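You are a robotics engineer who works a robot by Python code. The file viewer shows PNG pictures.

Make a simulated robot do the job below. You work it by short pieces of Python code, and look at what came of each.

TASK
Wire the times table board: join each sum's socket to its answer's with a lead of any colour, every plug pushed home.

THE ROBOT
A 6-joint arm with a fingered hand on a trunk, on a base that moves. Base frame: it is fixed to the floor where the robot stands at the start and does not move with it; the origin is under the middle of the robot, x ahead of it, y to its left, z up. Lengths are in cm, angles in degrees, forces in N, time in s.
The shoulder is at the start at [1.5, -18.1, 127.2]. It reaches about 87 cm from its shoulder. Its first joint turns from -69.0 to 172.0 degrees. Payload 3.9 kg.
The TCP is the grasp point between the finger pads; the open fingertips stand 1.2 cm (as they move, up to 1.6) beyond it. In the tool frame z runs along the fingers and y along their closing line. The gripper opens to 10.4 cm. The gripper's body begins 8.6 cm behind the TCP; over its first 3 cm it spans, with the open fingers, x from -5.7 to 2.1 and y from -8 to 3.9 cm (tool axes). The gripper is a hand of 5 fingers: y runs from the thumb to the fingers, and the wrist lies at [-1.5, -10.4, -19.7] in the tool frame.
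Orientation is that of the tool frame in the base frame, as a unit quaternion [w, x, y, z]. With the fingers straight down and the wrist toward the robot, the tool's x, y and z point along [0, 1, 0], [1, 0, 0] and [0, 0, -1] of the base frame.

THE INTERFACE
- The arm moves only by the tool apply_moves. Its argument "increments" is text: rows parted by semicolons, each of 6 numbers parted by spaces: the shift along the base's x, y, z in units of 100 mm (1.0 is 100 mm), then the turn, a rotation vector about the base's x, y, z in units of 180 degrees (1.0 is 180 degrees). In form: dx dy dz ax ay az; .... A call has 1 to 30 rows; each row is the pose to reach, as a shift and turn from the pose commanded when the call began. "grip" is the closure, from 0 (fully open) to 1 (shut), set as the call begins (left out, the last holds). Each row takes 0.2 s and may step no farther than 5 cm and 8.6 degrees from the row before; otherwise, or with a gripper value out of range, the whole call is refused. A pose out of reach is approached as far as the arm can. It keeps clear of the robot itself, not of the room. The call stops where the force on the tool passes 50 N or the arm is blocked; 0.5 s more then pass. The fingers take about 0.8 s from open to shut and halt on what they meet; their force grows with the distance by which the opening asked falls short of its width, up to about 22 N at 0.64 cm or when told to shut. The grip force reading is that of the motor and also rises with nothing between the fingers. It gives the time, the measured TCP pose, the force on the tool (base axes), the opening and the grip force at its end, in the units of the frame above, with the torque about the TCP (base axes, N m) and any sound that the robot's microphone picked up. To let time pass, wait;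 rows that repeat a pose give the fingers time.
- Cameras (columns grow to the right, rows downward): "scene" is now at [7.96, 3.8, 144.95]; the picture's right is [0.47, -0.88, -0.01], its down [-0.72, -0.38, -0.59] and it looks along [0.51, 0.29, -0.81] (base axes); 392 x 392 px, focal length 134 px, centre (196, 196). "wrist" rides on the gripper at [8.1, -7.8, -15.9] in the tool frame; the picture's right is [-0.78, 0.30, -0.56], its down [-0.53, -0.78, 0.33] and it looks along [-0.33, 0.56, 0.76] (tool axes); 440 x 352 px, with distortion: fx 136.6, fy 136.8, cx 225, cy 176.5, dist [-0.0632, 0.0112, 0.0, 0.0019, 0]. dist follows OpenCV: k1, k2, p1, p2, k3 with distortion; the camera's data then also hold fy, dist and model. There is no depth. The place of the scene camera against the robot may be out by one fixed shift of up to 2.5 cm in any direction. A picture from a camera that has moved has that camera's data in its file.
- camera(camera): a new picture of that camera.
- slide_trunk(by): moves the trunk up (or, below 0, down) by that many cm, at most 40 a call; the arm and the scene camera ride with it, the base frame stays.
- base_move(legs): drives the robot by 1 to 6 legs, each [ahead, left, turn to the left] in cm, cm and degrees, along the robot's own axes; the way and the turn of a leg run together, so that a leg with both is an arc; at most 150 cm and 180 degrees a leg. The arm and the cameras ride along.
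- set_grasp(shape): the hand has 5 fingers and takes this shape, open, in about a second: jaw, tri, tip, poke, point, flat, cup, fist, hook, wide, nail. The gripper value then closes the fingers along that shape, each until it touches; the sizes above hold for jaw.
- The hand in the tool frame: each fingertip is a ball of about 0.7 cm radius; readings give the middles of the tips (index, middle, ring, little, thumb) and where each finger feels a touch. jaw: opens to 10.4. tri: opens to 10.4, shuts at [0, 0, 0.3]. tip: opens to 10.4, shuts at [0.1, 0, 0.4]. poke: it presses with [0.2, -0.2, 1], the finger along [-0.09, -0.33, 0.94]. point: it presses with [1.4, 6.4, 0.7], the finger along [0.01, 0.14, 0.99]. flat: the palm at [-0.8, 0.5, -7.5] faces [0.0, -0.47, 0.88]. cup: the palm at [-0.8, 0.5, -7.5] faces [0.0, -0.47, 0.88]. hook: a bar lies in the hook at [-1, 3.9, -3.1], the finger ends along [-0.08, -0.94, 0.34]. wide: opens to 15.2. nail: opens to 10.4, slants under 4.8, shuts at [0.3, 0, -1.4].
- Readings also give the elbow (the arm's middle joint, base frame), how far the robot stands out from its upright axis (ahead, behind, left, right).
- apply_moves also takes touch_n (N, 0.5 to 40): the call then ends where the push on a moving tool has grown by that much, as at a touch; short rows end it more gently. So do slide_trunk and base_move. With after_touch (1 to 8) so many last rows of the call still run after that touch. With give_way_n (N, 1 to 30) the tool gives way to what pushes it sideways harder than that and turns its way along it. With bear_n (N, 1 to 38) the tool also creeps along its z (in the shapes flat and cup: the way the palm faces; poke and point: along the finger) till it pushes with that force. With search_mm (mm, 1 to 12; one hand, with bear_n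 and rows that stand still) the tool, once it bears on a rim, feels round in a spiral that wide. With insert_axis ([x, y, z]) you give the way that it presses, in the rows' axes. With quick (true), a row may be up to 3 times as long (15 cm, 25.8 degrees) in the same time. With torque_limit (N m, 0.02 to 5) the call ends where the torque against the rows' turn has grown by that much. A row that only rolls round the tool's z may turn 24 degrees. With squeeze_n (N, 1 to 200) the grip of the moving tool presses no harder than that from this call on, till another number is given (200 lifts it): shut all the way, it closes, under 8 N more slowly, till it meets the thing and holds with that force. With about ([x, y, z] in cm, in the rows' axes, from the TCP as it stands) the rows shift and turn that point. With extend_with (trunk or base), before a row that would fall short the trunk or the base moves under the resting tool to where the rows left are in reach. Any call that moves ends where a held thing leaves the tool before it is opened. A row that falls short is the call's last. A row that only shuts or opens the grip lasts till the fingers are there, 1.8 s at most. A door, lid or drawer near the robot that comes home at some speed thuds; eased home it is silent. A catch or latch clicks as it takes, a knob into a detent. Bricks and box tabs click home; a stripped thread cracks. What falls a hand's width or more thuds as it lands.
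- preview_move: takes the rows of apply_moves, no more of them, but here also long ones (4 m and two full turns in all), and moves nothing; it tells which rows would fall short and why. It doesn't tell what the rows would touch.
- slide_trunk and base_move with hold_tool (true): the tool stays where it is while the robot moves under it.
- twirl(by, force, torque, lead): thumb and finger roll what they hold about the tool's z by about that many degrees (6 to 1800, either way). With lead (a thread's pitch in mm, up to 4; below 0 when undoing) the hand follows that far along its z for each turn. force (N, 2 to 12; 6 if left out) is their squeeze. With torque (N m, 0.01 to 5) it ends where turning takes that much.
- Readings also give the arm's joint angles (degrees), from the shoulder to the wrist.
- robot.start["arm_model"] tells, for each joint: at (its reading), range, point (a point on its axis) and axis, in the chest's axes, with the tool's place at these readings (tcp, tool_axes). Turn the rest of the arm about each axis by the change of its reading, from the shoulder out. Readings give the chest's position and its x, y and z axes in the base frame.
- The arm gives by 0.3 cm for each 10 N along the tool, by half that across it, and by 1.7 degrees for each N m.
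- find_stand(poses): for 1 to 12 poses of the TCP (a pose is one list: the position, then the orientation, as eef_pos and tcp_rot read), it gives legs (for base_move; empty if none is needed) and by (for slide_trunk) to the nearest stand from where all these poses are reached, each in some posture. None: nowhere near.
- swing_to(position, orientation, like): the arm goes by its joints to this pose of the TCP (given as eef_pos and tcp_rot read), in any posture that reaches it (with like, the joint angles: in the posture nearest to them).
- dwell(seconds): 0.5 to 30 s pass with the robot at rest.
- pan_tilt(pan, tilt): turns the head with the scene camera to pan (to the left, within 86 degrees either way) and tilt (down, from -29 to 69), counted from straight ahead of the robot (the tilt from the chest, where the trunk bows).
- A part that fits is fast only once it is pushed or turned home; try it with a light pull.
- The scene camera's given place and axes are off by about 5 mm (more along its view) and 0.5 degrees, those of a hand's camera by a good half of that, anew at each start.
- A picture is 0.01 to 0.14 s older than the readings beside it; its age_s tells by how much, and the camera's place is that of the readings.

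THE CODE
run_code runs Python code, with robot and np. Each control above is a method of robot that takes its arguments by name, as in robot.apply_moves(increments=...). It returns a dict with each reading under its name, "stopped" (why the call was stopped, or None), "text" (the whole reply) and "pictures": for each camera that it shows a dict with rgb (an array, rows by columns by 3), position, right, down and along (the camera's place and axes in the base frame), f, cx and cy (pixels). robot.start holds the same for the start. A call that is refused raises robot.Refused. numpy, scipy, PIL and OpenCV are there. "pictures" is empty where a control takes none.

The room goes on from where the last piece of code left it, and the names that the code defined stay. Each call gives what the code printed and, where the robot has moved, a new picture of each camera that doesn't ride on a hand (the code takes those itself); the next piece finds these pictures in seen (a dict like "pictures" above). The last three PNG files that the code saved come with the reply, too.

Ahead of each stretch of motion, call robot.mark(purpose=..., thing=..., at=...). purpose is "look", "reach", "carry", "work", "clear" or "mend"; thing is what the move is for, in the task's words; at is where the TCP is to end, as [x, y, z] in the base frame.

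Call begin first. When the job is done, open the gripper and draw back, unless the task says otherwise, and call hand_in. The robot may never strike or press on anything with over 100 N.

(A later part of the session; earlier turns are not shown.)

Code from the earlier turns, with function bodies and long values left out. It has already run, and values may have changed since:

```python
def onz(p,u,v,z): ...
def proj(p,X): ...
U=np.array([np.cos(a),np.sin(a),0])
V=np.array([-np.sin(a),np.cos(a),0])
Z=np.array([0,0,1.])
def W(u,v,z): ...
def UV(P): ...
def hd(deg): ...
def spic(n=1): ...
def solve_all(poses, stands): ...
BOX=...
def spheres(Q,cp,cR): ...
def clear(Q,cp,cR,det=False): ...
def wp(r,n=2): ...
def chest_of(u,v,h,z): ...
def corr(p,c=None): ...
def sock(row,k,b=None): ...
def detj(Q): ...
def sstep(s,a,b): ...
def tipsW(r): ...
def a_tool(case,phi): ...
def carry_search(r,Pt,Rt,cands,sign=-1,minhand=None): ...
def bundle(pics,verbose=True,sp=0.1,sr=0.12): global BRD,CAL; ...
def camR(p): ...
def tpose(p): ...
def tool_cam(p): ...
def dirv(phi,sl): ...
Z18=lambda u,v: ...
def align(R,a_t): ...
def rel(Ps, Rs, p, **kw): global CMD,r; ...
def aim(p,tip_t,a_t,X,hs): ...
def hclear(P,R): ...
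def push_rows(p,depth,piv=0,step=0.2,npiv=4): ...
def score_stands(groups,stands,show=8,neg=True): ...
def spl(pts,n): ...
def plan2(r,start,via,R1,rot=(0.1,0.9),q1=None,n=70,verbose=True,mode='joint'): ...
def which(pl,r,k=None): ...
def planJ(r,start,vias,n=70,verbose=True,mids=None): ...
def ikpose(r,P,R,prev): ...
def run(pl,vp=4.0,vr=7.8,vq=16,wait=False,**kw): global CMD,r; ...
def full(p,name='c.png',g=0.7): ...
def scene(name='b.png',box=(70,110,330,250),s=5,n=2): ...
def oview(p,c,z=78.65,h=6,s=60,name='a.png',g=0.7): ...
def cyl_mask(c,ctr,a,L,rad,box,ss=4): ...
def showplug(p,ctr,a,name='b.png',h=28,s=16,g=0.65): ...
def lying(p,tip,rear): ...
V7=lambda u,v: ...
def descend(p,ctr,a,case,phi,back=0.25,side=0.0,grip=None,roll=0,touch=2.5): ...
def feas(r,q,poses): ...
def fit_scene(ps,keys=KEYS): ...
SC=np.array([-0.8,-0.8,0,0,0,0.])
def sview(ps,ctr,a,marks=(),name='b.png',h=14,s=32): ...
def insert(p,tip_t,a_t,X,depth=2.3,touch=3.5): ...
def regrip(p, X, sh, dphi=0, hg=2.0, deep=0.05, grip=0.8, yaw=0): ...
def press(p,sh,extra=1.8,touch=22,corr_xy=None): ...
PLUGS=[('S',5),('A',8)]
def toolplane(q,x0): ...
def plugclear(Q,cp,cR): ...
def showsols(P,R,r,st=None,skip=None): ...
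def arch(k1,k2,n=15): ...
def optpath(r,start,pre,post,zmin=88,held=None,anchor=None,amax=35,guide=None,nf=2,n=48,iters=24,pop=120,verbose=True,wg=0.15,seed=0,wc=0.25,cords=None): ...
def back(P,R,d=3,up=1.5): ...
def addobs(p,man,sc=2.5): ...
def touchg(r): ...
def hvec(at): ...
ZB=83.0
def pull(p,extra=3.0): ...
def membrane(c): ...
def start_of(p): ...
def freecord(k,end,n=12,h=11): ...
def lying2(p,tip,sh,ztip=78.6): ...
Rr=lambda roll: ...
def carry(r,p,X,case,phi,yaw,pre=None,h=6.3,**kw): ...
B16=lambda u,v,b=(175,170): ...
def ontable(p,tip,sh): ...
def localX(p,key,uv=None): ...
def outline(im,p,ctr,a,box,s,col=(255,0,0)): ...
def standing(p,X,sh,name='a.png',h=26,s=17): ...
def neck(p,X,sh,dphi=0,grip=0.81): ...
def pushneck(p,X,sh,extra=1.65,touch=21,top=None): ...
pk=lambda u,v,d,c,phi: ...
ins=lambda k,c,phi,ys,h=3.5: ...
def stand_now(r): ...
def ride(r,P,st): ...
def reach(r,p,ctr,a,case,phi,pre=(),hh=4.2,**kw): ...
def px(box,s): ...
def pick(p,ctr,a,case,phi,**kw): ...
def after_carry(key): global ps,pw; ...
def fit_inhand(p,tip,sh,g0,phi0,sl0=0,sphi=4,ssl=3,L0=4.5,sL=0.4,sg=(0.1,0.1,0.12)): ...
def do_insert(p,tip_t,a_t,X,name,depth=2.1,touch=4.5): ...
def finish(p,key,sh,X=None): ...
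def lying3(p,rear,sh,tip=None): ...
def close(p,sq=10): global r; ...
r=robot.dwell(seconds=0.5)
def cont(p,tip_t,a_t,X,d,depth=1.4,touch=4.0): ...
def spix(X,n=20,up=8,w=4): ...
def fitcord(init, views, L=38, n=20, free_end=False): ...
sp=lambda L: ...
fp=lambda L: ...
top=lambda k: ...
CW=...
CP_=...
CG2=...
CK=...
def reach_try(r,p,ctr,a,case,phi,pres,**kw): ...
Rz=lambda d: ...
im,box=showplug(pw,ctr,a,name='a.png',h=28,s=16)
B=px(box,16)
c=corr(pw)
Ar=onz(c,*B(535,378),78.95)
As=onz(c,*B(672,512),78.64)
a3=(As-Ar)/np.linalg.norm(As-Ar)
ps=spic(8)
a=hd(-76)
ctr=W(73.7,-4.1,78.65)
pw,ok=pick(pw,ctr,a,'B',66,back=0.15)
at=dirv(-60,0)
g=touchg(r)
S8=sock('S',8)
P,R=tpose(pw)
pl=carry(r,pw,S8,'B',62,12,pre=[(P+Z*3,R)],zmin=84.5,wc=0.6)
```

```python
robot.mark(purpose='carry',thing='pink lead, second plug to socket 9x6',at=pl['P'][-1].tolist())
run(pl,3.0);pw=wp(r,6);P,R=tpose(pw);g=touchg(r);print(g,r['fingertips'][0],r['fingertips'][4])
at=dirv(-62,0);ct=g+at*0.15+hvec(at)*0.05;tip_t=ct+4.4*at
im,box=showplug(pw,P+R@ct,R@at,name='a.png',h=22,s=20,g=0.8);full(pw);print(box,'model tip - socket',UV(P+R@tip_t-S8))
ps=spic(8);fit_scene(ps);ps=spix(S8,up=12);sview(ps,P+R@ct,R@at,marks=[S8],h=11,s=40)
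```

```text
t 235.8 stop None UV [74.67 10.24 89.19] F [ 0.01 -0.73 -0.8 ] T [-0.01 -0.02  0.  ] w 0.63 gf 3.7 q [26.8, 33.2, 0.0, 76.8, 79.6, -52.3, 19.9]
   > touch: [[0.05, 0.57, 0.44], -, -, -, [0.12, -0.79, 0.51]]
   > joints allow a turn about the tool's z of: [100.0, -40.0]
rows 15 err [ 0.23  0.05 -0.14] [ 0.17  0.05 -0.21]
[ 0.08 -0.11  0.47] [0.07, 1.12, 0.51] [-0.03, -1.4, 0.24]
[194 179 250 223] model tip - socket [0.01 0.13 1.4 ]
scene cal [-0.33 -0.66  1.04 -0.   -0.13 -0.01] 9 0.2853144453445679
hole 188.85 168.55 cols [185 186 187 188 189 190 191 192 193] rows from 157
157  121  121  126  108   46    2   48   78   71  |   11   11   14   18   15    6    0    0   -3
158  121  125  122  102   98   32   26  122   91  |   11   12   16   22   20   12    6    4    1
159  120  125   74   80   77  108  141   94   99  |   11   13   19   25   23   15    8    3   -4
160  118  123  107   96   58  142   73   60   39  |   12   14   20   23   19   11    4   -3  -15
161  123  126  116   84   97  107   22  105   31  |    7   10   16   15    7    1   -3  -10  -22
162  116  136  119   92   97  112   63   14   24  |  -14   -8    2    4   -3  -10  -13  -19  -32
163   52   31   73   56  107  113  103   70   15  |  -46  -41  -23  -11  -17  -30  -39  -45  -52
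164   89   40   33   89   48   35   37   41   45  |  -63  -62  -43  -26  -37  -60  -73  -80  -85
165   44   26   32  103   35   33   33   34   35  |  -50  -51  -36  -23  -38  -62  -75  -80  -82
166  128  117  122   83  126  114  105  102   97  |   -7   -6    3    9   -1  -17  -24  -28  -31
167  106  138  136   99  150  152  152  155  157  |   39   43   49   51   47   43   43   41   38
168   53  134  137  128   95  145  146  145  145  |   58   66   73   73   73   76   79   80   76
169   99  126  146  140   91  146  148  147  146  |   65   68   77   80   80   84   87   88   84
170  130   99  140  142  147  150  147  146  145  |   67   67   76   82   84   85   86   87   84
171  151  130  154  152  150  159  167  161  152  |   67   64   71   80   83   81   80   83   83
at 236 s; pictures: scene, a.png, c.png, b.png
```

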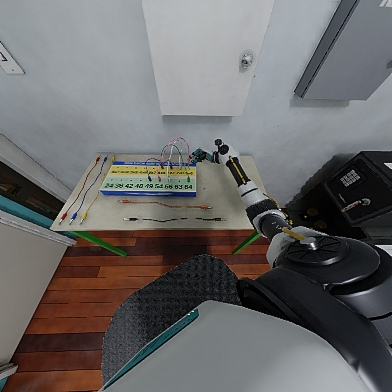

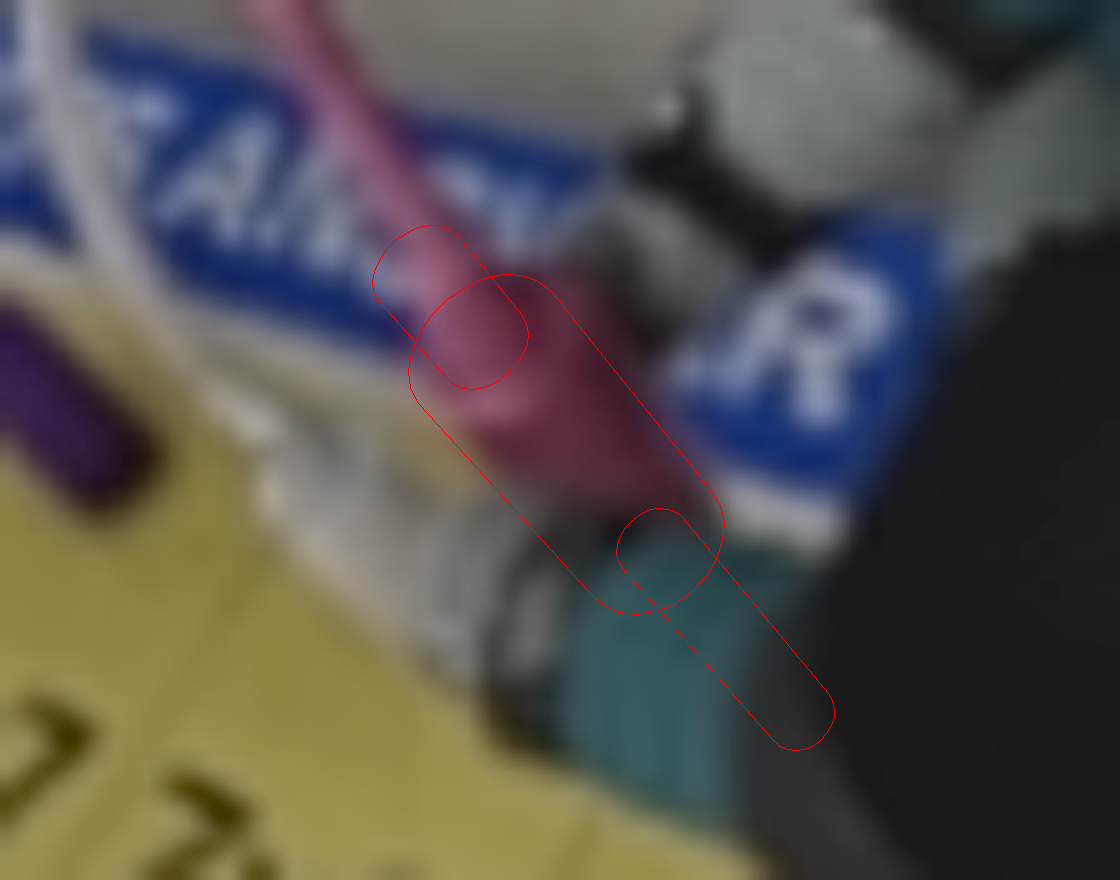

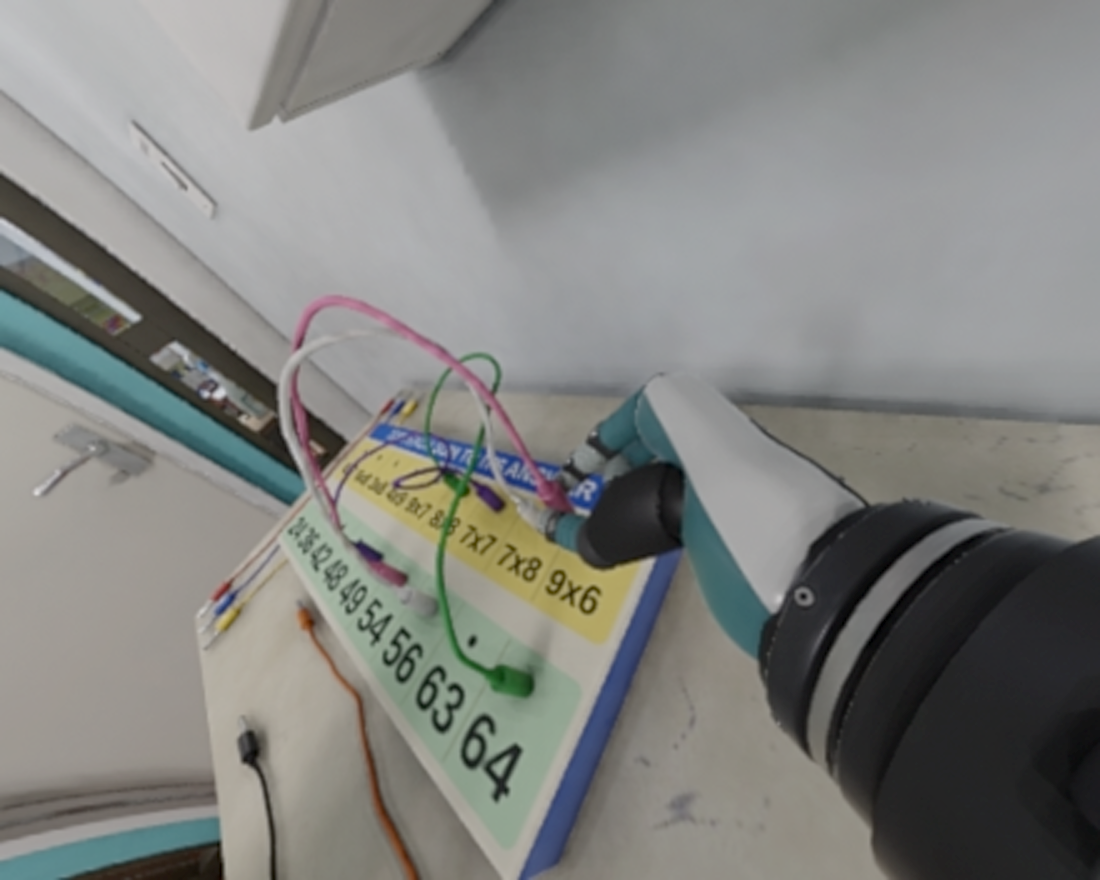

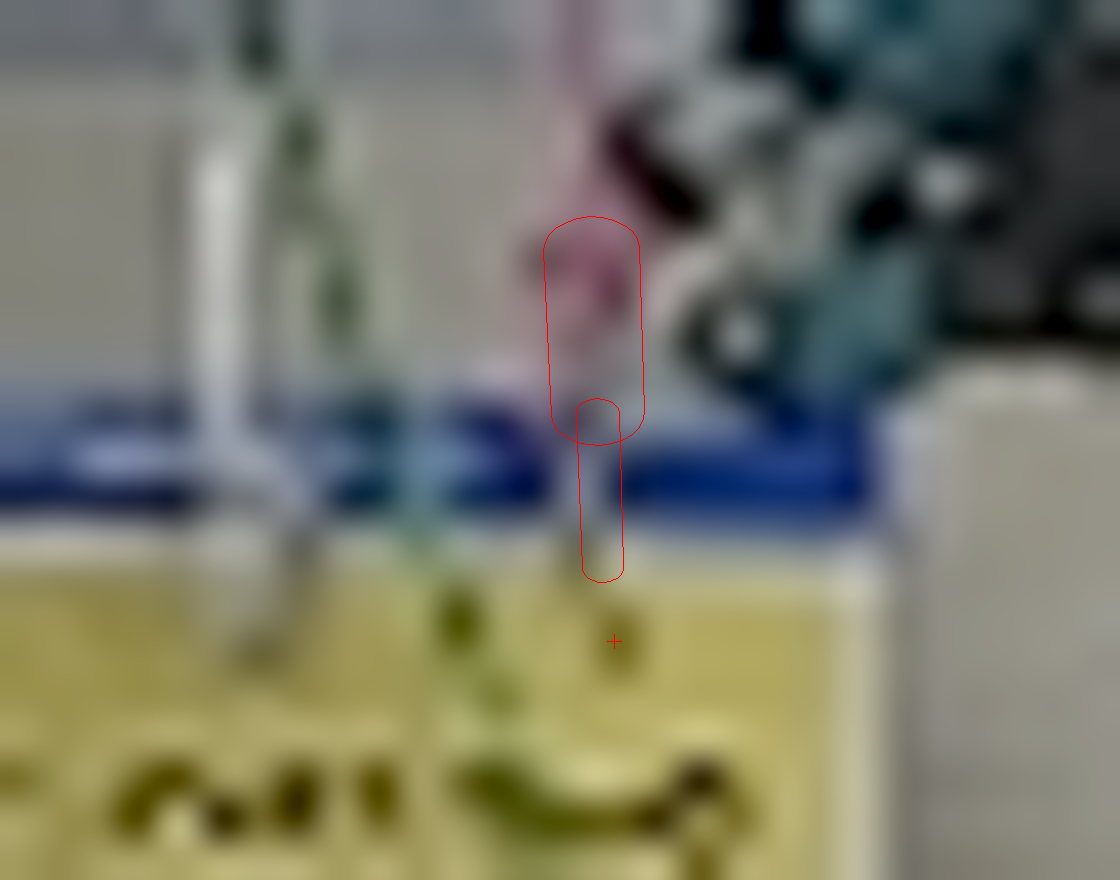

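```python
cs=corr(ps,SC)
for ph in (-60,-58,-57,-56):
    at=dirv(ph,0);ct=g+at*0.12+hvec(at)*0.03;t=P+R@(ct+4.4*at);print(ph,proj(cs,t)[0],proj(cs,P+R@(ct+2.4*at))[0],proj(cs,P+R@(ct-2.4*at))[0],UV(t-S8))
print(proj(cs,S8)[0])
at=dirv(-57.5,0);ct=g+at*0.12+hvec(at)*0.03;tip_t=ct+4.4*at
showplug(pw,P+R@ct,R@at,name='c.png',h=22,s=20,g=0.8)
pw=do_insert(pw,tip_t,at,S8-V*0.08-U*0.05,'pink lead, second plug into socket 9x6',depth=1.4,touch=4.0)
P,R=tpose(pw);ps=spix(S8,up=8);sview(ps,P+R@ct,R@at,marks=[S8],h=11,s=40)
```

```text
-60 [188.34 166.75] [188.37 164.1 ] [188.43 157.25] [-0.02  0.26  1.44]
-58 [188.07 166.78] [188.21 164.11] [188.58 157.23] [-0.05  0.42  1.44]
-57 [187.94 166.79] [188.14 164.12] [188.65 157.23] [-0.07  0.49  1.45]
-56 [187.8 166.8] [188.06 164.12] [188.72 157.22] [-0.09  0.57  1.46]
[188.85 168.55]
   [ 27.  33.  78.  74. -54.  21.] e 0.00 marg 56 det -20.2 hand 3.1 arm 11.3
   [ 27.  31.  74.  76. -53.  17.] e 0.00 marg 54 det -20.1 hand 1.0 arm 11.3
t 239.0 stop None UV [74.65 10.1  86.58] F [0.78 0.21 1.8 ] T [ 0.04 -0.02  0.01] w 0.64 gf 8.5 q [26.8, 31.4, 0.0, 75.2, 74.7, -52.7, 18.1]
   > touch: [[0.09, 0.63, 0.49], -, -, -, [0.18, -0.77, 0.41]]
   > joints allow a turn about the tool's z of: [100.0, -40.0]
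tip - socket [-0.02 -0.01 -1.16]
hole 188.84 168.55 cols [185 186 187 188 189 190 191 192 193] rows from 161
161  123  122  123  113   60   28   26   63   76  |    5    8   13   18   16    5   -3   -4   -3
162  120  138  138   69   43   93   36   84   80  |  -15  -12    2   16   16    0  -12  -12  -11
163   58   33   98   70   46   40   26   30   22  |  -47  -42  -18    9   12   -9  -23  -23  -23
164   96   37   33  102   36   77   24  168   49  |  -63  -61  -34    1    7  -10  -19  -19  -24
165   46   28   28  100  120  124   63   37   24  |  -51  -49  -28   -1    5   -3   -4   -2   -8
166  126  110  109  100  115  103   88   26   10  |   -8   -7    4   14   13   11   17   23   10
167  105  130  132  119   23  122  123  157  141  |   38   41   45   42   29   37   46   55   54
168   49  130  130  120   60  129  123  121  127  |   54   64   68   62   56   61   69   75   74
169   95  127  128  109   87  128  128  126  135  |   63   66   72   72   71   75   80   83   80
170  131   97  122  135  130  132  132  135  138  |   66   64   71   78   79   81   82   84   81
171  140  128  127  137  135  147  153  147  142  |   65   59   65   75   80   78   77   80   80
at 239 s; pictures: scene, c.png, a.png, b.png
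```

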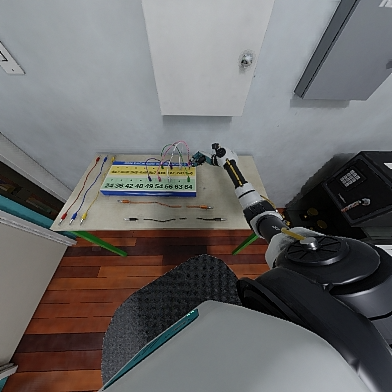

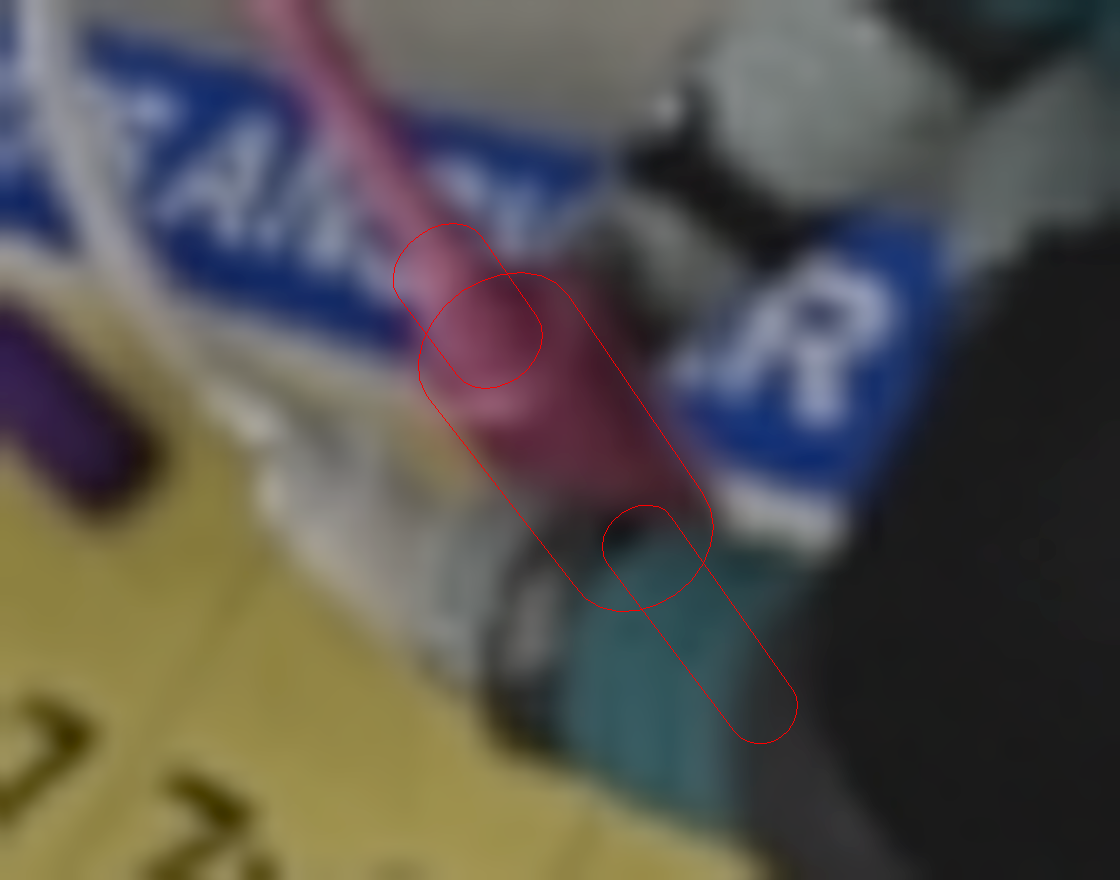

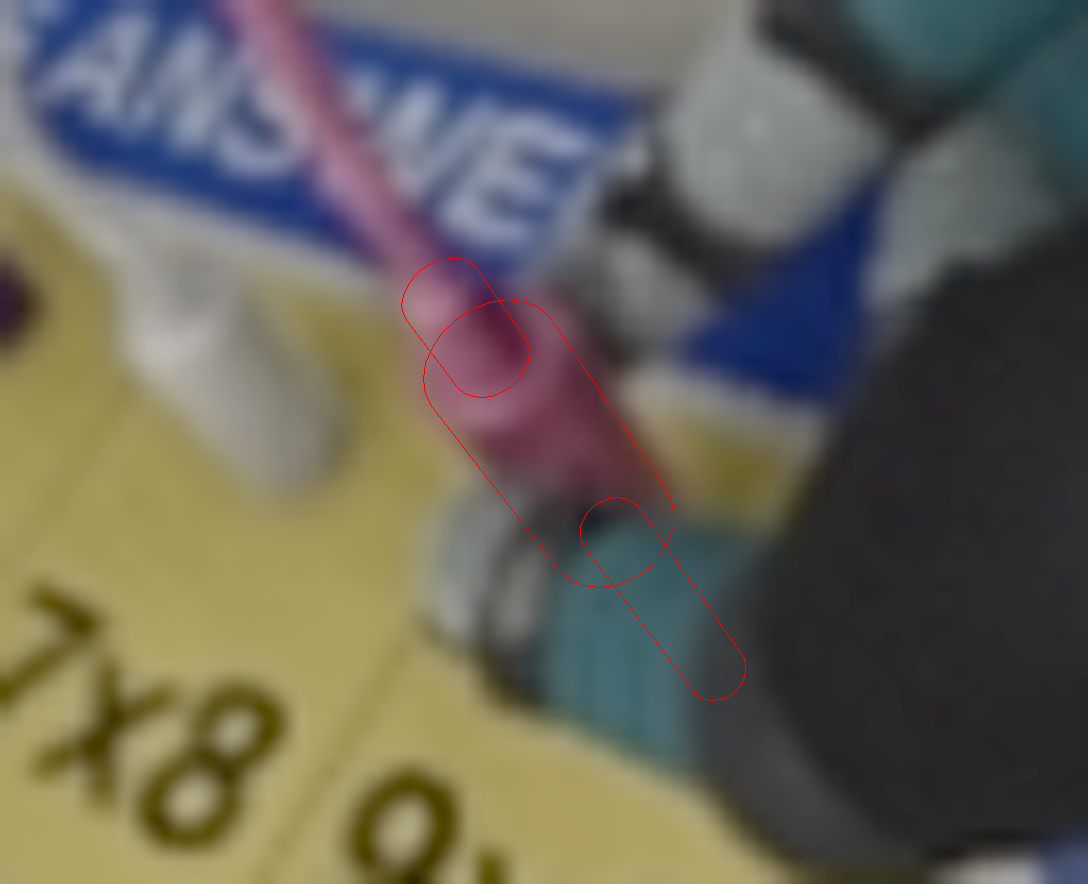

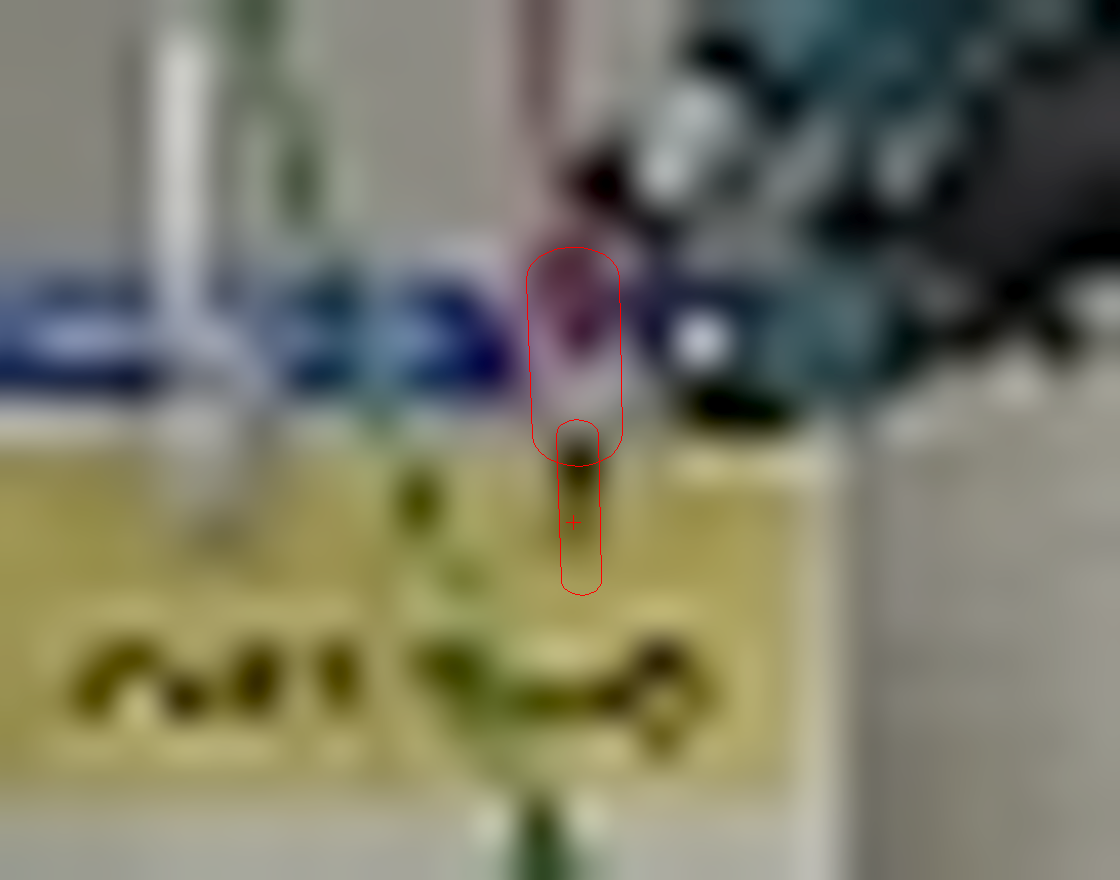

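```python
X=S8-V*0.12-U*0.02
pw=neck(pw,X,1.87);im,box=standing(pw,X,1.87,h=22,s=20);print(box,r['fingertips'][0],r['fingertips'][4])
```

```text
t 240.7 stop None UV [74.42 10.19 88.44] F [ 0.36 -0.2   0.  ] T [ 0.01 -0.    0.02] w 2.07 gf 0.0 q [26.7, 32.2, 0.0, 78.3, 73.2, -53.7, 21.8]
   > joints allow a turn about the tool's z of: [100.0, -40.0]
pinch point - socket [ 0.02 -0.19  5.18]
[198 185 254 229] [-0.06, 1.74, 0.4] [-0.04, -1.86, 0.3]
at 241 s; pictures: scene, a.png
```

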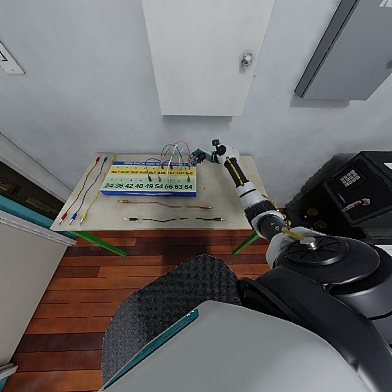

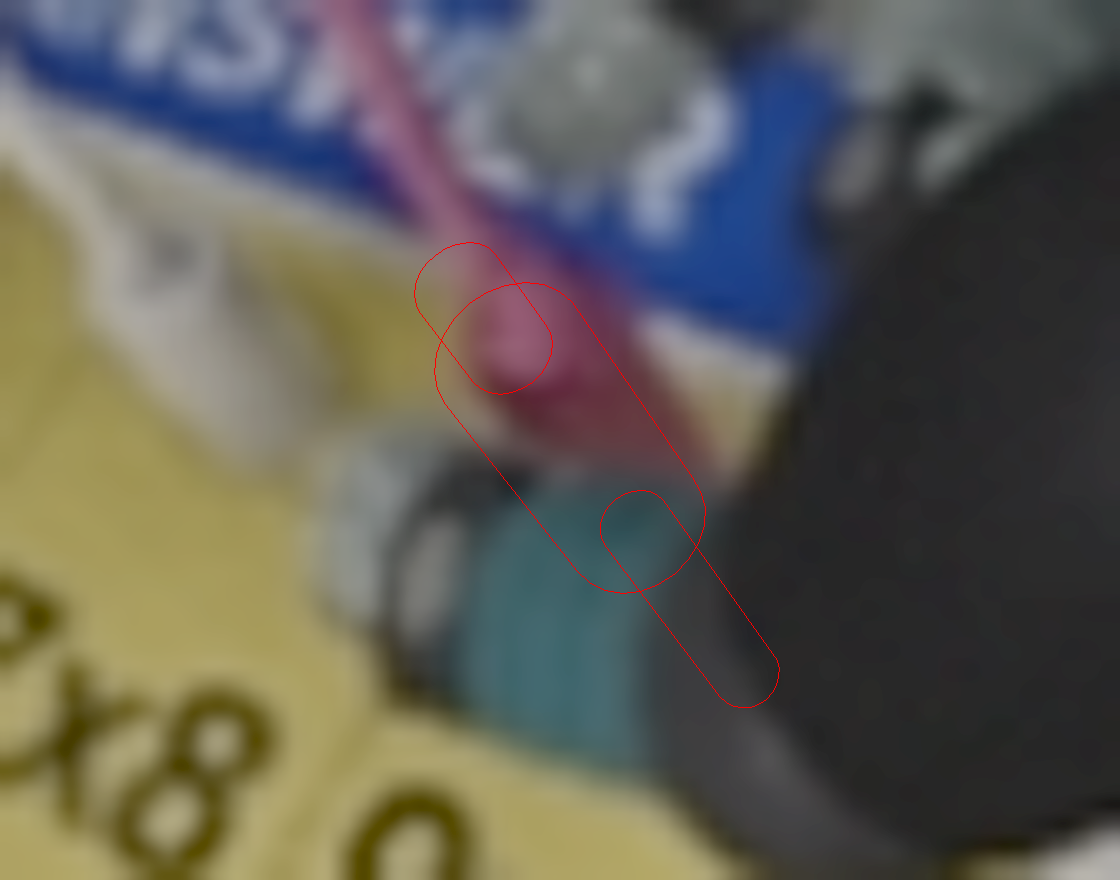

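```python
robot.mark(purpose='work',thing='pink lead, push second plug home in socket 9x6',at=(S8+Z*3.4).tolist())
pw=finish(pw,('S',8),1.87,X=X+U*0.15-V*0.17);full(pw);ps=scene(box=(90,120,290,240),s=7,n=8)
```

```text
t 244.6 stop None UV [74.69 10.33 86.17] F [-0.8   1.66 18.7 ] T [ 0.08 -0.    0.02] w 0.39 gf 10.6 q [27.7, 30.8, 0.0, 72.7, 76.0, -52.1, 15.4]
   > touch: [[0.04, 0.45, 0.4], -, -, -, [0.06, -0.59, 0.37]]
   > joints allow a turn about the tool's z of: [100.0, -30.0]
   > heard: snap
pinch point - socket [-0.07  0.34  2.82]
t 245.7 stop None UV [74.61 10.33 86.54] F [-0.56  2.53  0.4 ] T [ 0.01 -0.   -0.03] w 0.26 gf 10.4 q [26.9, 31.2, 0.0, 75.5, 73.9, -53.0, 18.8]
   > touch: [[0.0, 0.22, 0.39], -, -, -, [-0.1, -0.48, 0.35]]
   > joints allow a turn about the tool's z of: [100.0, -40.0]
TCP [74.57 10.3  86.57]
HOME ('S', 8)
at 246 s; pictures: scene, a.png, c.png, b.png
```

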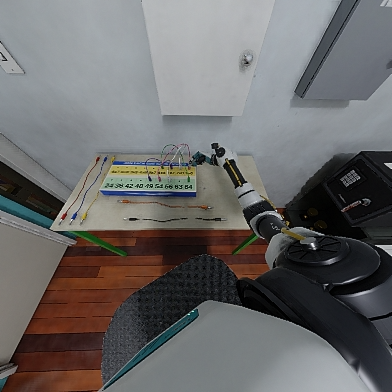

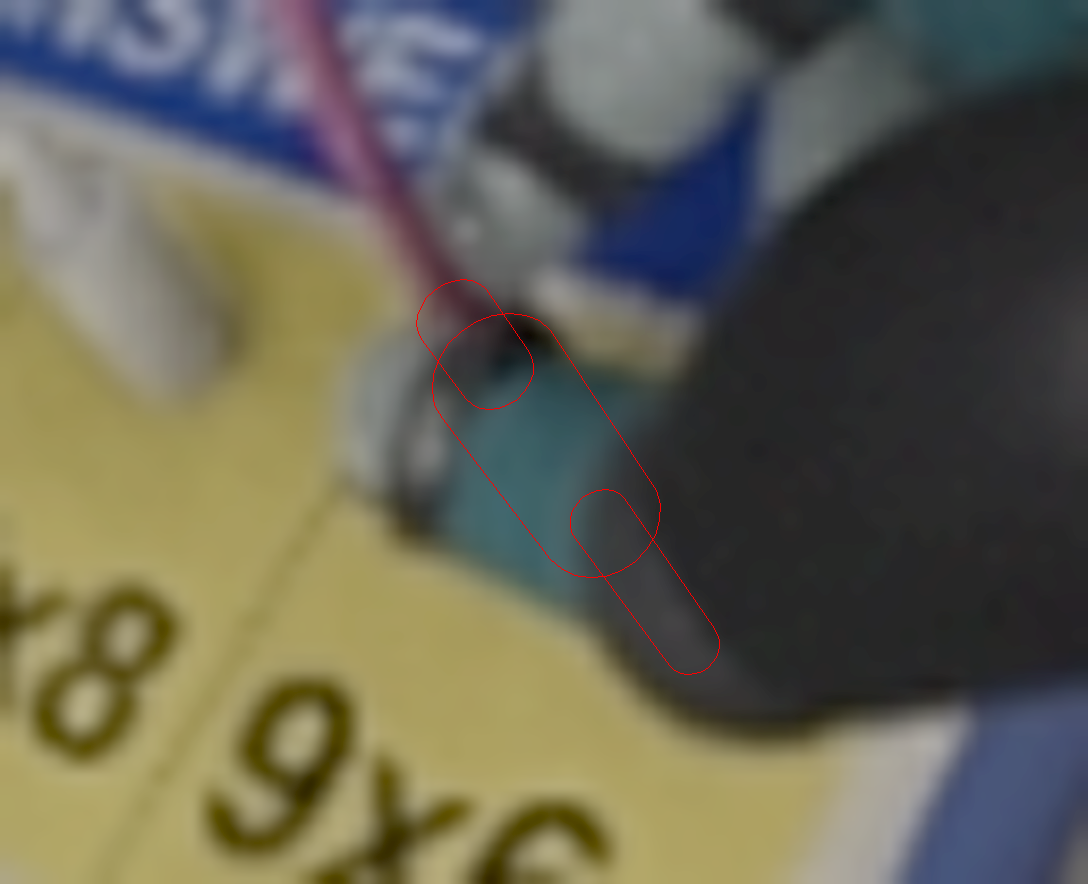

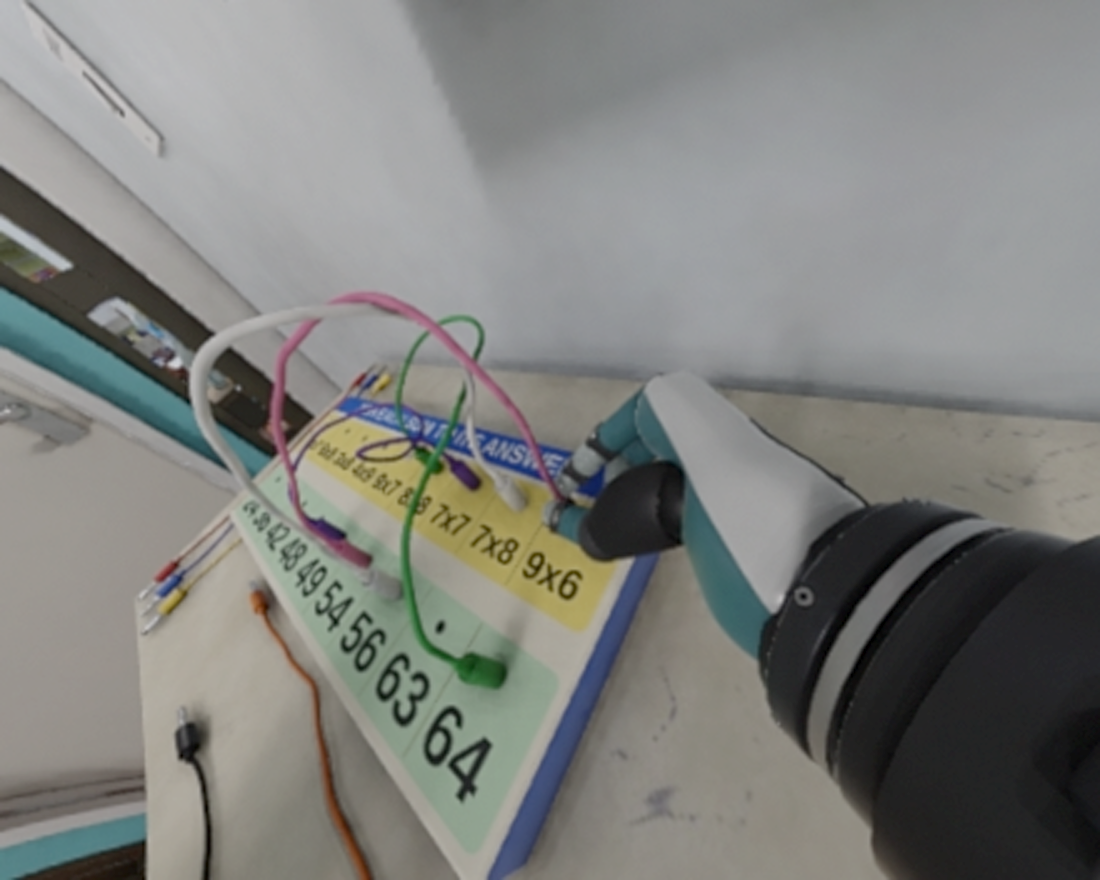

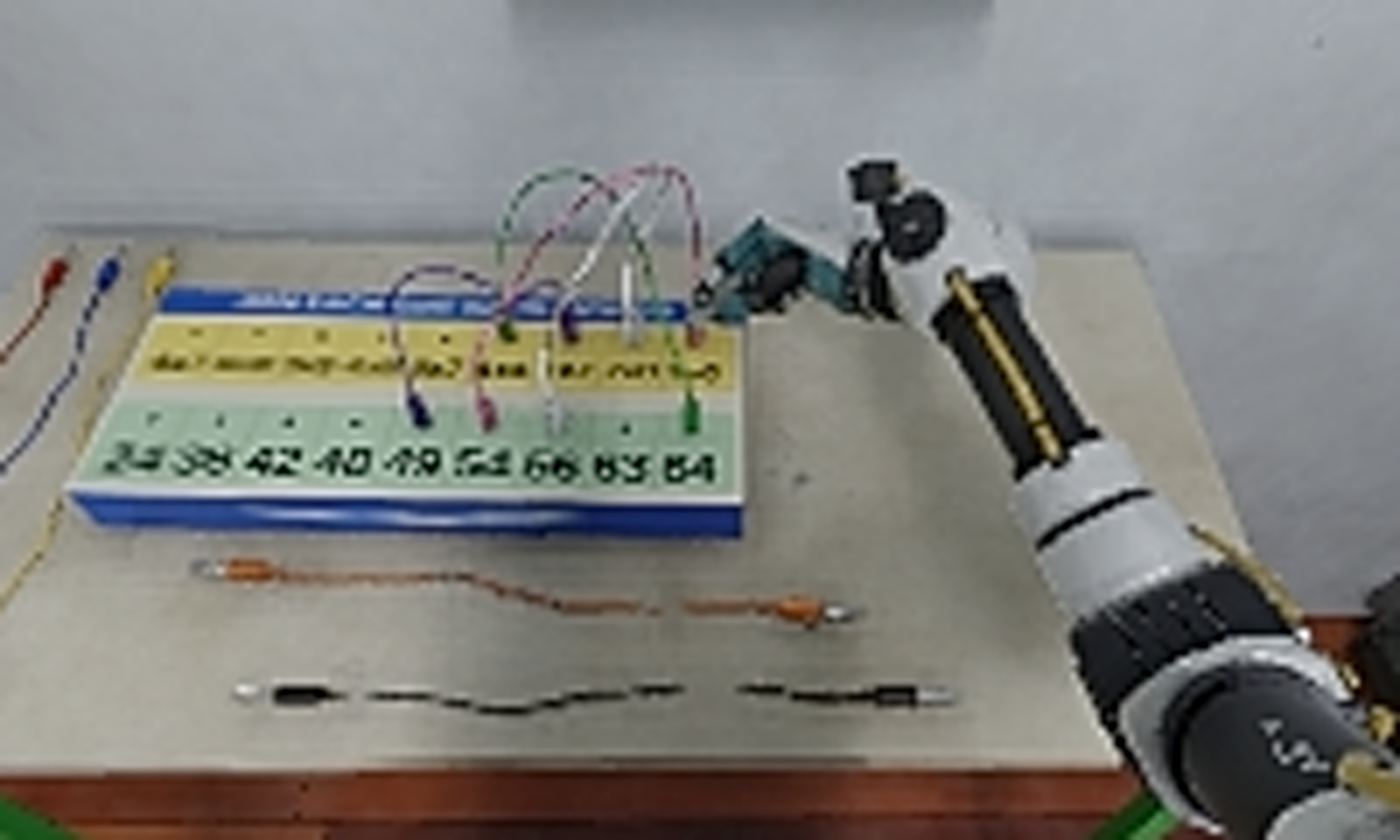

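```python
print([l for l in r['text'].split('\n') if l.startswith(('stands','trunk','elbow','robot x'))]);print(stand_now(r))
print([(j['range']) for j in robot.start['arm_model']['joints']] if 'joints' in robot.start['arm_model'] else robot.start['arm_model'])
print(BOX)
```

```text
['elbow: [38.84, -4.72, 97.24]', 'trunk travel left (down, up): [-32.3, 13.4]', 'robot x, y, heading: [2.67, 9.17, 43.8]', 'stands out: [64.6, 32.2, 28.9, 51.3]']
(np.float64(4.952392599781928), np.float64(8.166492976647026), 28.799999999999997, 121.81)
{'at': [-21.04, 114.87, 0.0, 125.88, 54.7, -34.82, 69.01], 'range': [[-66.0, 170.0], [-23.0, 147.0], [0.0, 0.0], [2.0, 144.0], [-164.0, 164.0], [-115.0, 115.0], [-172.0, 172.0]], 'point': [[3.93, -10.7, 0.15], [3.93, -17.67, 0.17], [5.43, -26.66, 4.1], [11.71, -47.65, 12.2], [20.19, -44.7, 7.46], [38.48, -35.98, 0.27], [41.88, -36.01, -4.06]], 'axis': [[-0.0001, -1.0, 0.0036], [-0.9335, 0.0014, 0.3586], [0.0, 0.0, 0.0], [0.3253, 0.4236, 0.8454], [0.668, 0.5298, -0.5226], [0.7342, -0.3549, 0.5788], [0.6176, -0.005, -0.7865]], 'slides': [False, False, False, False, False, False, False], 'tcp': [49.32, -34.6, -19.25], 'tool_axes': [[0.0003, 1.0, -0.0061], [0.9998, -0.0001, 0.0199], [0.0199, -0.0061, -0.9998]]}
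{'table': [40.5, 95, -33.5, 75.5, 70, 78.0], 'board': [57.8, 80.0, 6.8, 56.3, 70, 83.0], 'wall': [94.5, 200, -200, 200, 0, 300], 'cab': [79.5, 95, -16, 22.5, 109.5, 200], 'knob': [75, 80, -12, -6, 125, 132], 'cab2': [78, 95, -100, -38, 105, 200], 'lwall': [-200, 200, 120, 200, 0, 300], 'rcab': [-50, 95, -200, -72, 0, 100]}
at 246 s; pictures: none, as the robot has not moved
```

```python
CK2=fitcord(np.vstack([top(('A',5)),arch(('A',5),('S',8)),top(('S',8))]),[(corr(ps,SC),sp([(482,395),(480,355),(505,300),(550,230),(600,190),(650,168),(685,175),(697,230),(695,305)])),(corr(pw),fp([(325,538),(297,510),(280,440),(280,370),(310,325),(360,297),(410,315),(470,365),(520,425),(550,480),(562,502)]))])
CW=fitcord(CW,[(corr(ps,SC),sp([(550,392),(545,360),(565,295),(610,230),(650,180),(665,175),(650,215),(625,265),(628,305)])),(corr(pw),fp([(355,565),(290,520),(230,455),(198,390),(215,345),(280,318),(360,310),(420,325),(465,385),(475,440),(500,478)]))])
for C in (CK2,CW): print(np.round(C[::2],0).astype(int).tolist())
def dens(C,step=1.5):
    C=np.array(C,float);d=np.r_[0,np.cumsum(np.linalg.norm(np.diff(C,axis=0),axis=1))];t=np.linspace(0,d[-1],int(d[-1]/step)+2);return np.c_[tuple(np.interp(t,d,C[:,i]) for i in range(3))]
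def evalops(poses,stands,cords,plugs):
    Q,m=solve_all(poses,stands);CP=np.vstack([dens(c) for c in cords]);pl_=np.array([UV(sock(*k)) for k in plugs]);out=np.zeros((len(stands),len(poses),6));QQ=np.zeros((len(stands),len(poses),7))
    for i,(s,q,mm) in enumerate(zip(stands,Q,m)):
        cp,cR=chest_of(*s);qf=q.reshape(-1,7);d=detj(qf).reshape(mm.shape);sc=np.minimum(np.minimum(mm,-d*3),(q[...,1]+8)*2.5);sc[(mm<0)|(q[...,5]>0)]=-99
        j=sc.argmax(1);qb=q[np.arange(len(j)),j];QQ[i]=qb;ch,ca=clear(qb,cp,cR);h,hr,A,ar=spheres(qb,cp,cR);X=np.concatenate([h,A],1);rr=np.r_[hr,ar]
        dp=(np.hypot(np.maximum(np.linalg.norm(X[:,:,None,:2]-pl_[:,:2],axis=-1)-0.65,0),np.maximum(X[...,2:3]-(ZB+3.9),0))-rr[:,None]).min((1,2))
        dc=np.linalg.norm(X[:,:,None]-CP,axis=-1).min(2)-rr
        out[i]=np.c_[sc.max(1),ch,ca,dp,dc[:,:14].min(1),dc[:,14:].min(1)]
    return out,QQ
def table(name,poses,labels,stands,cords,plugs):
    o,QQ=evalops(poses,stands,cords,plugs);print(name,'hand:',' | '.join('%s h%.1f p%.1f c%.1f'%(l,*o[o[:,j,0].argmax(),j,[1,3,4]]) for j,l in enumerate(labels)))
    for s,oo in zip(stands,o): print('   %-20s'%(s,),' | '.join('   --      ' if x[0]<0 else '%3.0f a%2.0f c%2.0f'%(x[0],x[2],x[5]) for x in oo))
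C4=[CG2,CP_,CW,CK2]
STS=[(5,8,29,122),(10,30,25,114),(10,30,0,120),(10,45,10,120),(10,45,-15,120),(10,60,10,120),(10,60,-15,120),(10,75,0,120),(10,75,-25,120),(10,85,-10,120)]
ys=[-110,-90,-70,-50,-30];table('A7 B',ins(('A',7),'B',58,ys),ys,STS,C4,PLUGS)
ys=[0,15,30,45,60];table('S4 A',ins(('S',4),'A',58,ys),ys,STS,C4,PLUGS)
table('picks',[pk(44.4,-4,270,'B',60),pk(44.7,37.4,90,'A',58),pk(44.7,37.4,115,'A',58),pk(54.8,43.8,90,'A',58),pk(52,22,270,'B',60)],['bR','bL','bL115','oL','oR'],STS,C4,PLUGS)
```

```text
cost 26.6
cost 41.9
[[65, 26, 87], [66, 26, 90], [68, 24, 93], [69, 22, 95], [70, 20, 97], [71, 17, 99], [74, 14, 100], [75, 11, 97], [75, 10, 93], [75, 10, 89]]
[[65, 21, 87], [66, 21, 91], [67, 19, 94], [68, 19, 98], [70, 17, 101], [72, 14, 101], [74, 14, 99], [76, 14, 96], [76, 15, 92], [75, 16, 89]]
A7 B hand: -110 h0.8 p1.2 c1.5 | -90 h0.8 p1.6 c2.5 | -70 h0.8 p0.6 c1.6 | -50 h0.8 p-0.2 c1.1 | -30 h0.8 p-0.8 c0.5
   (5, 8, 29, 122)         --       |    --       |    --       |    --       |   9 a10 c16
   (10, 30, 25, 114)       --       |   3 a 4 c12 |  16 a 6 c16 |  12 a 6 c17 |    --      
   (10, 30, 0, 120)        --       |    --       |    --       |    --       |  20 a11 c16
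   (10, 45, 10, 120)     16 a 3 c 9 |  29 a 6 c13 |  32 a 7 c16 |  20 a 7 c17 |  13 a10 c16
   (10, 45, -15, 120)      --       |    --       |    --       |  10 a11 c16 |  31 a11 c16
   (10, 60, 10, 120)     25 a 3 c 9 |  24 a 5 c15 |   7 a 5 c16 |   2 a13 c17 |    --      
   (10, 60, -15, 120)     2 a 2 c 8 |  18 a 6 c11 |  32 a10 c15 |  43 a12 c16 |  50 a11 c16
   (10, 75, 0, 120)      30 a 3 c 9 |  39 a 6 c13 |  22 a 8 c15 |  21 a12 c15 |    --      
   (10, 75, -25, 120)    19 a 2 c 8 |  28 a 6 c10 |  36 a12 c14 |  24 a11 c15 |    --      
   (10, 85, -10, 120)    35 a 2 c 8 |  29 a 6 c11 |  24 a12 c14 |    --       |    --      
S4 A hand: 0 h2.5 p5.5 c2.5 | 15 h2.5 p4.7 c2.2 | 30 h2.5 p3.7 c1.2 | 45 h3.0 p2.6 c-0.3 | 60 h3.2 p2.1 c-1.0
   (5, 8, 29, 122)         --       |    --       |    --       |    --       |    --      
   (10, 30, 25, 114)       --       |    --       |    --       |    --       |    --      
   (10, 30, 0, 120)        --       |    --       |    --       |    --       |    --      
   (10, 45, 10, 120)       --       |    --       |    --       |    --       |  11 a 8 c 8
   (10, 45, -15, 120)      --       |    --       |    --       |    --       |    --      
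   (10, 60, 10, 120)     21 a 3 c13 |  26 a 4 c12 |  31 a 6 c10 |  38 a 8 c10 |  42 a10 c 8
   (10, 60, -15, 120)      --       |    --       |    --       |    --       |    --      
   (10, 75, 0, 120)      30 a 4 c13 |  33 a 5 c12 |  38 a 7 c10 |  46 a10 c10 |  53 a10 c 8
   (10, 75, -25, 120)      --       |    --       |    --       |    --       |  16 a 9 c 8
   (10, 85, -10, 120)    28 a 3 c13 |  31 a 6 c11 |  36 a10 c10 |  43 a10 c 9 |  49 a 9 c 8
picks hand: bR h1.8 p18.9 c19.8 | bL h1.0 p16.2 c17.0 | bL115 h1.0 p13.7 c14.9 | oL h-0.6 p7.8 c9.3 | oR h1.8 p8.5 c9.6
   (5, 8, 29, 122)         --       |    --       |    --       |    --       |    --      
   (10, 30, 25, 114)       --       |    --       |    --       |    --       |    --      
   (10, 30, 0, 120)      16 a12 c26 |    --       |    --       |    --       |    --      
   (10, 45, 10, 120)       --       |   6 a13 c27 |  10 a12 c20 |    --       |    --      
   (10, 45, -15, 120)    32 a12 c25 |    --       |    --       |    --       |    --      
   (10, 60, 10, 120)       --       |    --       |    --       |  20 a12 c17 |  23 a 9 c21
   (10, 60, -15, 120)    45 a12 c25 |  20 a13 c27 |  22 a11 c21 |    --       |    --      
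   (10, 75, 0, 120)      11 a13 c24 |    --       |  22 a11 c21 |  35 a12 c17 |  30 a 9 c21
   (10, 75, -25, 120)    14 a15 c23 |  33 a13 c27 |  15 a11 c21 |  25 a11 c18 |  27 a12 c18
   (10, 85, -10, 120)      --       |  35 a12 c27 |  27 a11 c21 |  46 a11 c18 |  53 a12 c19
at 246 s; pictures: none, as the robot has not moved
```

```python
import itertools,time
def search(groups,stands,cords,plugs,show=10,cc=2.0):
    poses=[p for g in groups for p in g];idx=np.repeat(np.arange(len(groups)),[len(g) for g in groups]);o,QQ=evalops(poses,stands,cords,plugs)
    sc=np.minimum(np.minimum(o[...,0],o[...,2]*6),(o[...,5]+cc)*6);G=np.stack([sc[:,idx==i].max(1) for i in range(len(groups))],1);B=np.stack([sc[:,idx==i].argmax(1) for i in range(len(groups))],1)
    tot=G.min(1)+0.05*G.mean(1)
    for k in np.argsort(-tot)[:show]: print(stands[k],np.round(G[k]).astype(int),B[k])
    return G,B
G56=[[pk(44.4,-4,270,'B',60)],ins(('A',7),'B',58,[-95,-80]),[pk(44.7,37.4,105,'A',58)],ins(('S',4),'A',58,[15,28]),[pk(54.8,43.8,90,'A',58)],ins(('S',3),'A',58,[20,40]),[pk(52,22,268,'B',60)],ins(('A',1),'B',58,[-90,-65,-40])]
ST=[(u,v,h,z) for u in (4,10) for v in (55,65,75,85) for h in (-30,-20,-10,0,10,20) for z in (114,122,130)]
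t=time.time();G,B=search(G56,ST,C4,PLUGS);print(time.time()-t)
print('L5 only');[print(ST[k],np.round(G[k]).astype(int),B[k]) for k in np.argsort(-G[:,:4].min(1))[:6]]
print('L6 only');[print(ST[k],np.round(G[k]).astype(int),B[k]) for k in np.argsort(-G[:,4:].min(1))[:6]]
```

```text
(10, 75, -10, 122) [27 39 46 24 45 20 47 30] [0 1 0 1 0 1 0 2]
(10, 75, -10, 114) [27 47 22 25 32 20 36 31] [0 1 0 1 0 1 0 2]
(4, 75, -10, 114) [36 49 39 21 35 17 43 28] [0 1 0 1 0 1 0 2]
(10, 65, 0, 130) [23 29 43 25 39 17 40 21] [0 1 0 1 0 1 0 2]
(4, 65, 10, 130) [16 20 37 21 49 27 50 33] [0 1 0 1 0 1 0 2]
(4, 65, 0, 122) [25 43 36 23 41 16 42 21] [0 1 0 1 0 1 0 2]
(10, 75, 0, 122) [15 35 16 37 39 35 37 39] [0 0 0 1 0 1 0 2]
(4, 75, 0, 122) [14 34 39 34 51 33 54 40] [0 0 0 1 0 1 0 2]
(4, 65, 0, 130) [28 21 53 14 37 13 38 21] [0 1 0 1 0 1 0 2]
(4, 55, 10, 130) [23 26 39 20 33 19 34 10] [0 1 0 1 0 1 0 2]
10.131223678588867
L5 only
(10, 75, -10, 122) [27 39 46 24 45 20 47 30] [0 1 0 1 0 1 0 2]
(10, 65, 0, 130) [23 29 43 25 39 17 40 21] [0 1 0 1 0 1 0 2]
(4, 65, 0, 122) [25 43 36 23 41 16 42 21] [0 1 0 1 0 1 0 2]
(10, 75, -10, 114) [27 47 22 25 32 20 36 31] [0 1 0 1 0 1 0 2]
(4, 75, -10, 114) [36 49 39 21 35 17 43 28] [0 1 0 1 0 1 0 2]
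(4, 55, 10, 130) [23 26 39 20 33 19 34 10] [0 1 0 1 0 1 0 2]
L6 only
(4, 85, 0, 122) [-99   7  44  19  54  40  46  47] [0 1 0 1 0 1 0 2]
(10, 85, -10, 114) [-99  39  37  37  45  37  45  40] [0 1 0 1 0 1 0 2]
(10, 75, 0, 122) [15 35 16 37 39 35 37 39] [0 0 0 1 0 1 0 2]
(4, 75, 0, 114) [15 38  9 36 37 35 37 37] [0 1 0 1 0 1 0 2]
(10, 85, -10, 122) [-99  22  38  35  46  35  55  45] [0 1 0 1 0 1 0 2]
(4, 65, 10, 122) [-99  31   6  31  36  34  40  37] [0 1 0 1 0 1 0 2]
at 246 s; pictures: none, as the robot has not moved
```

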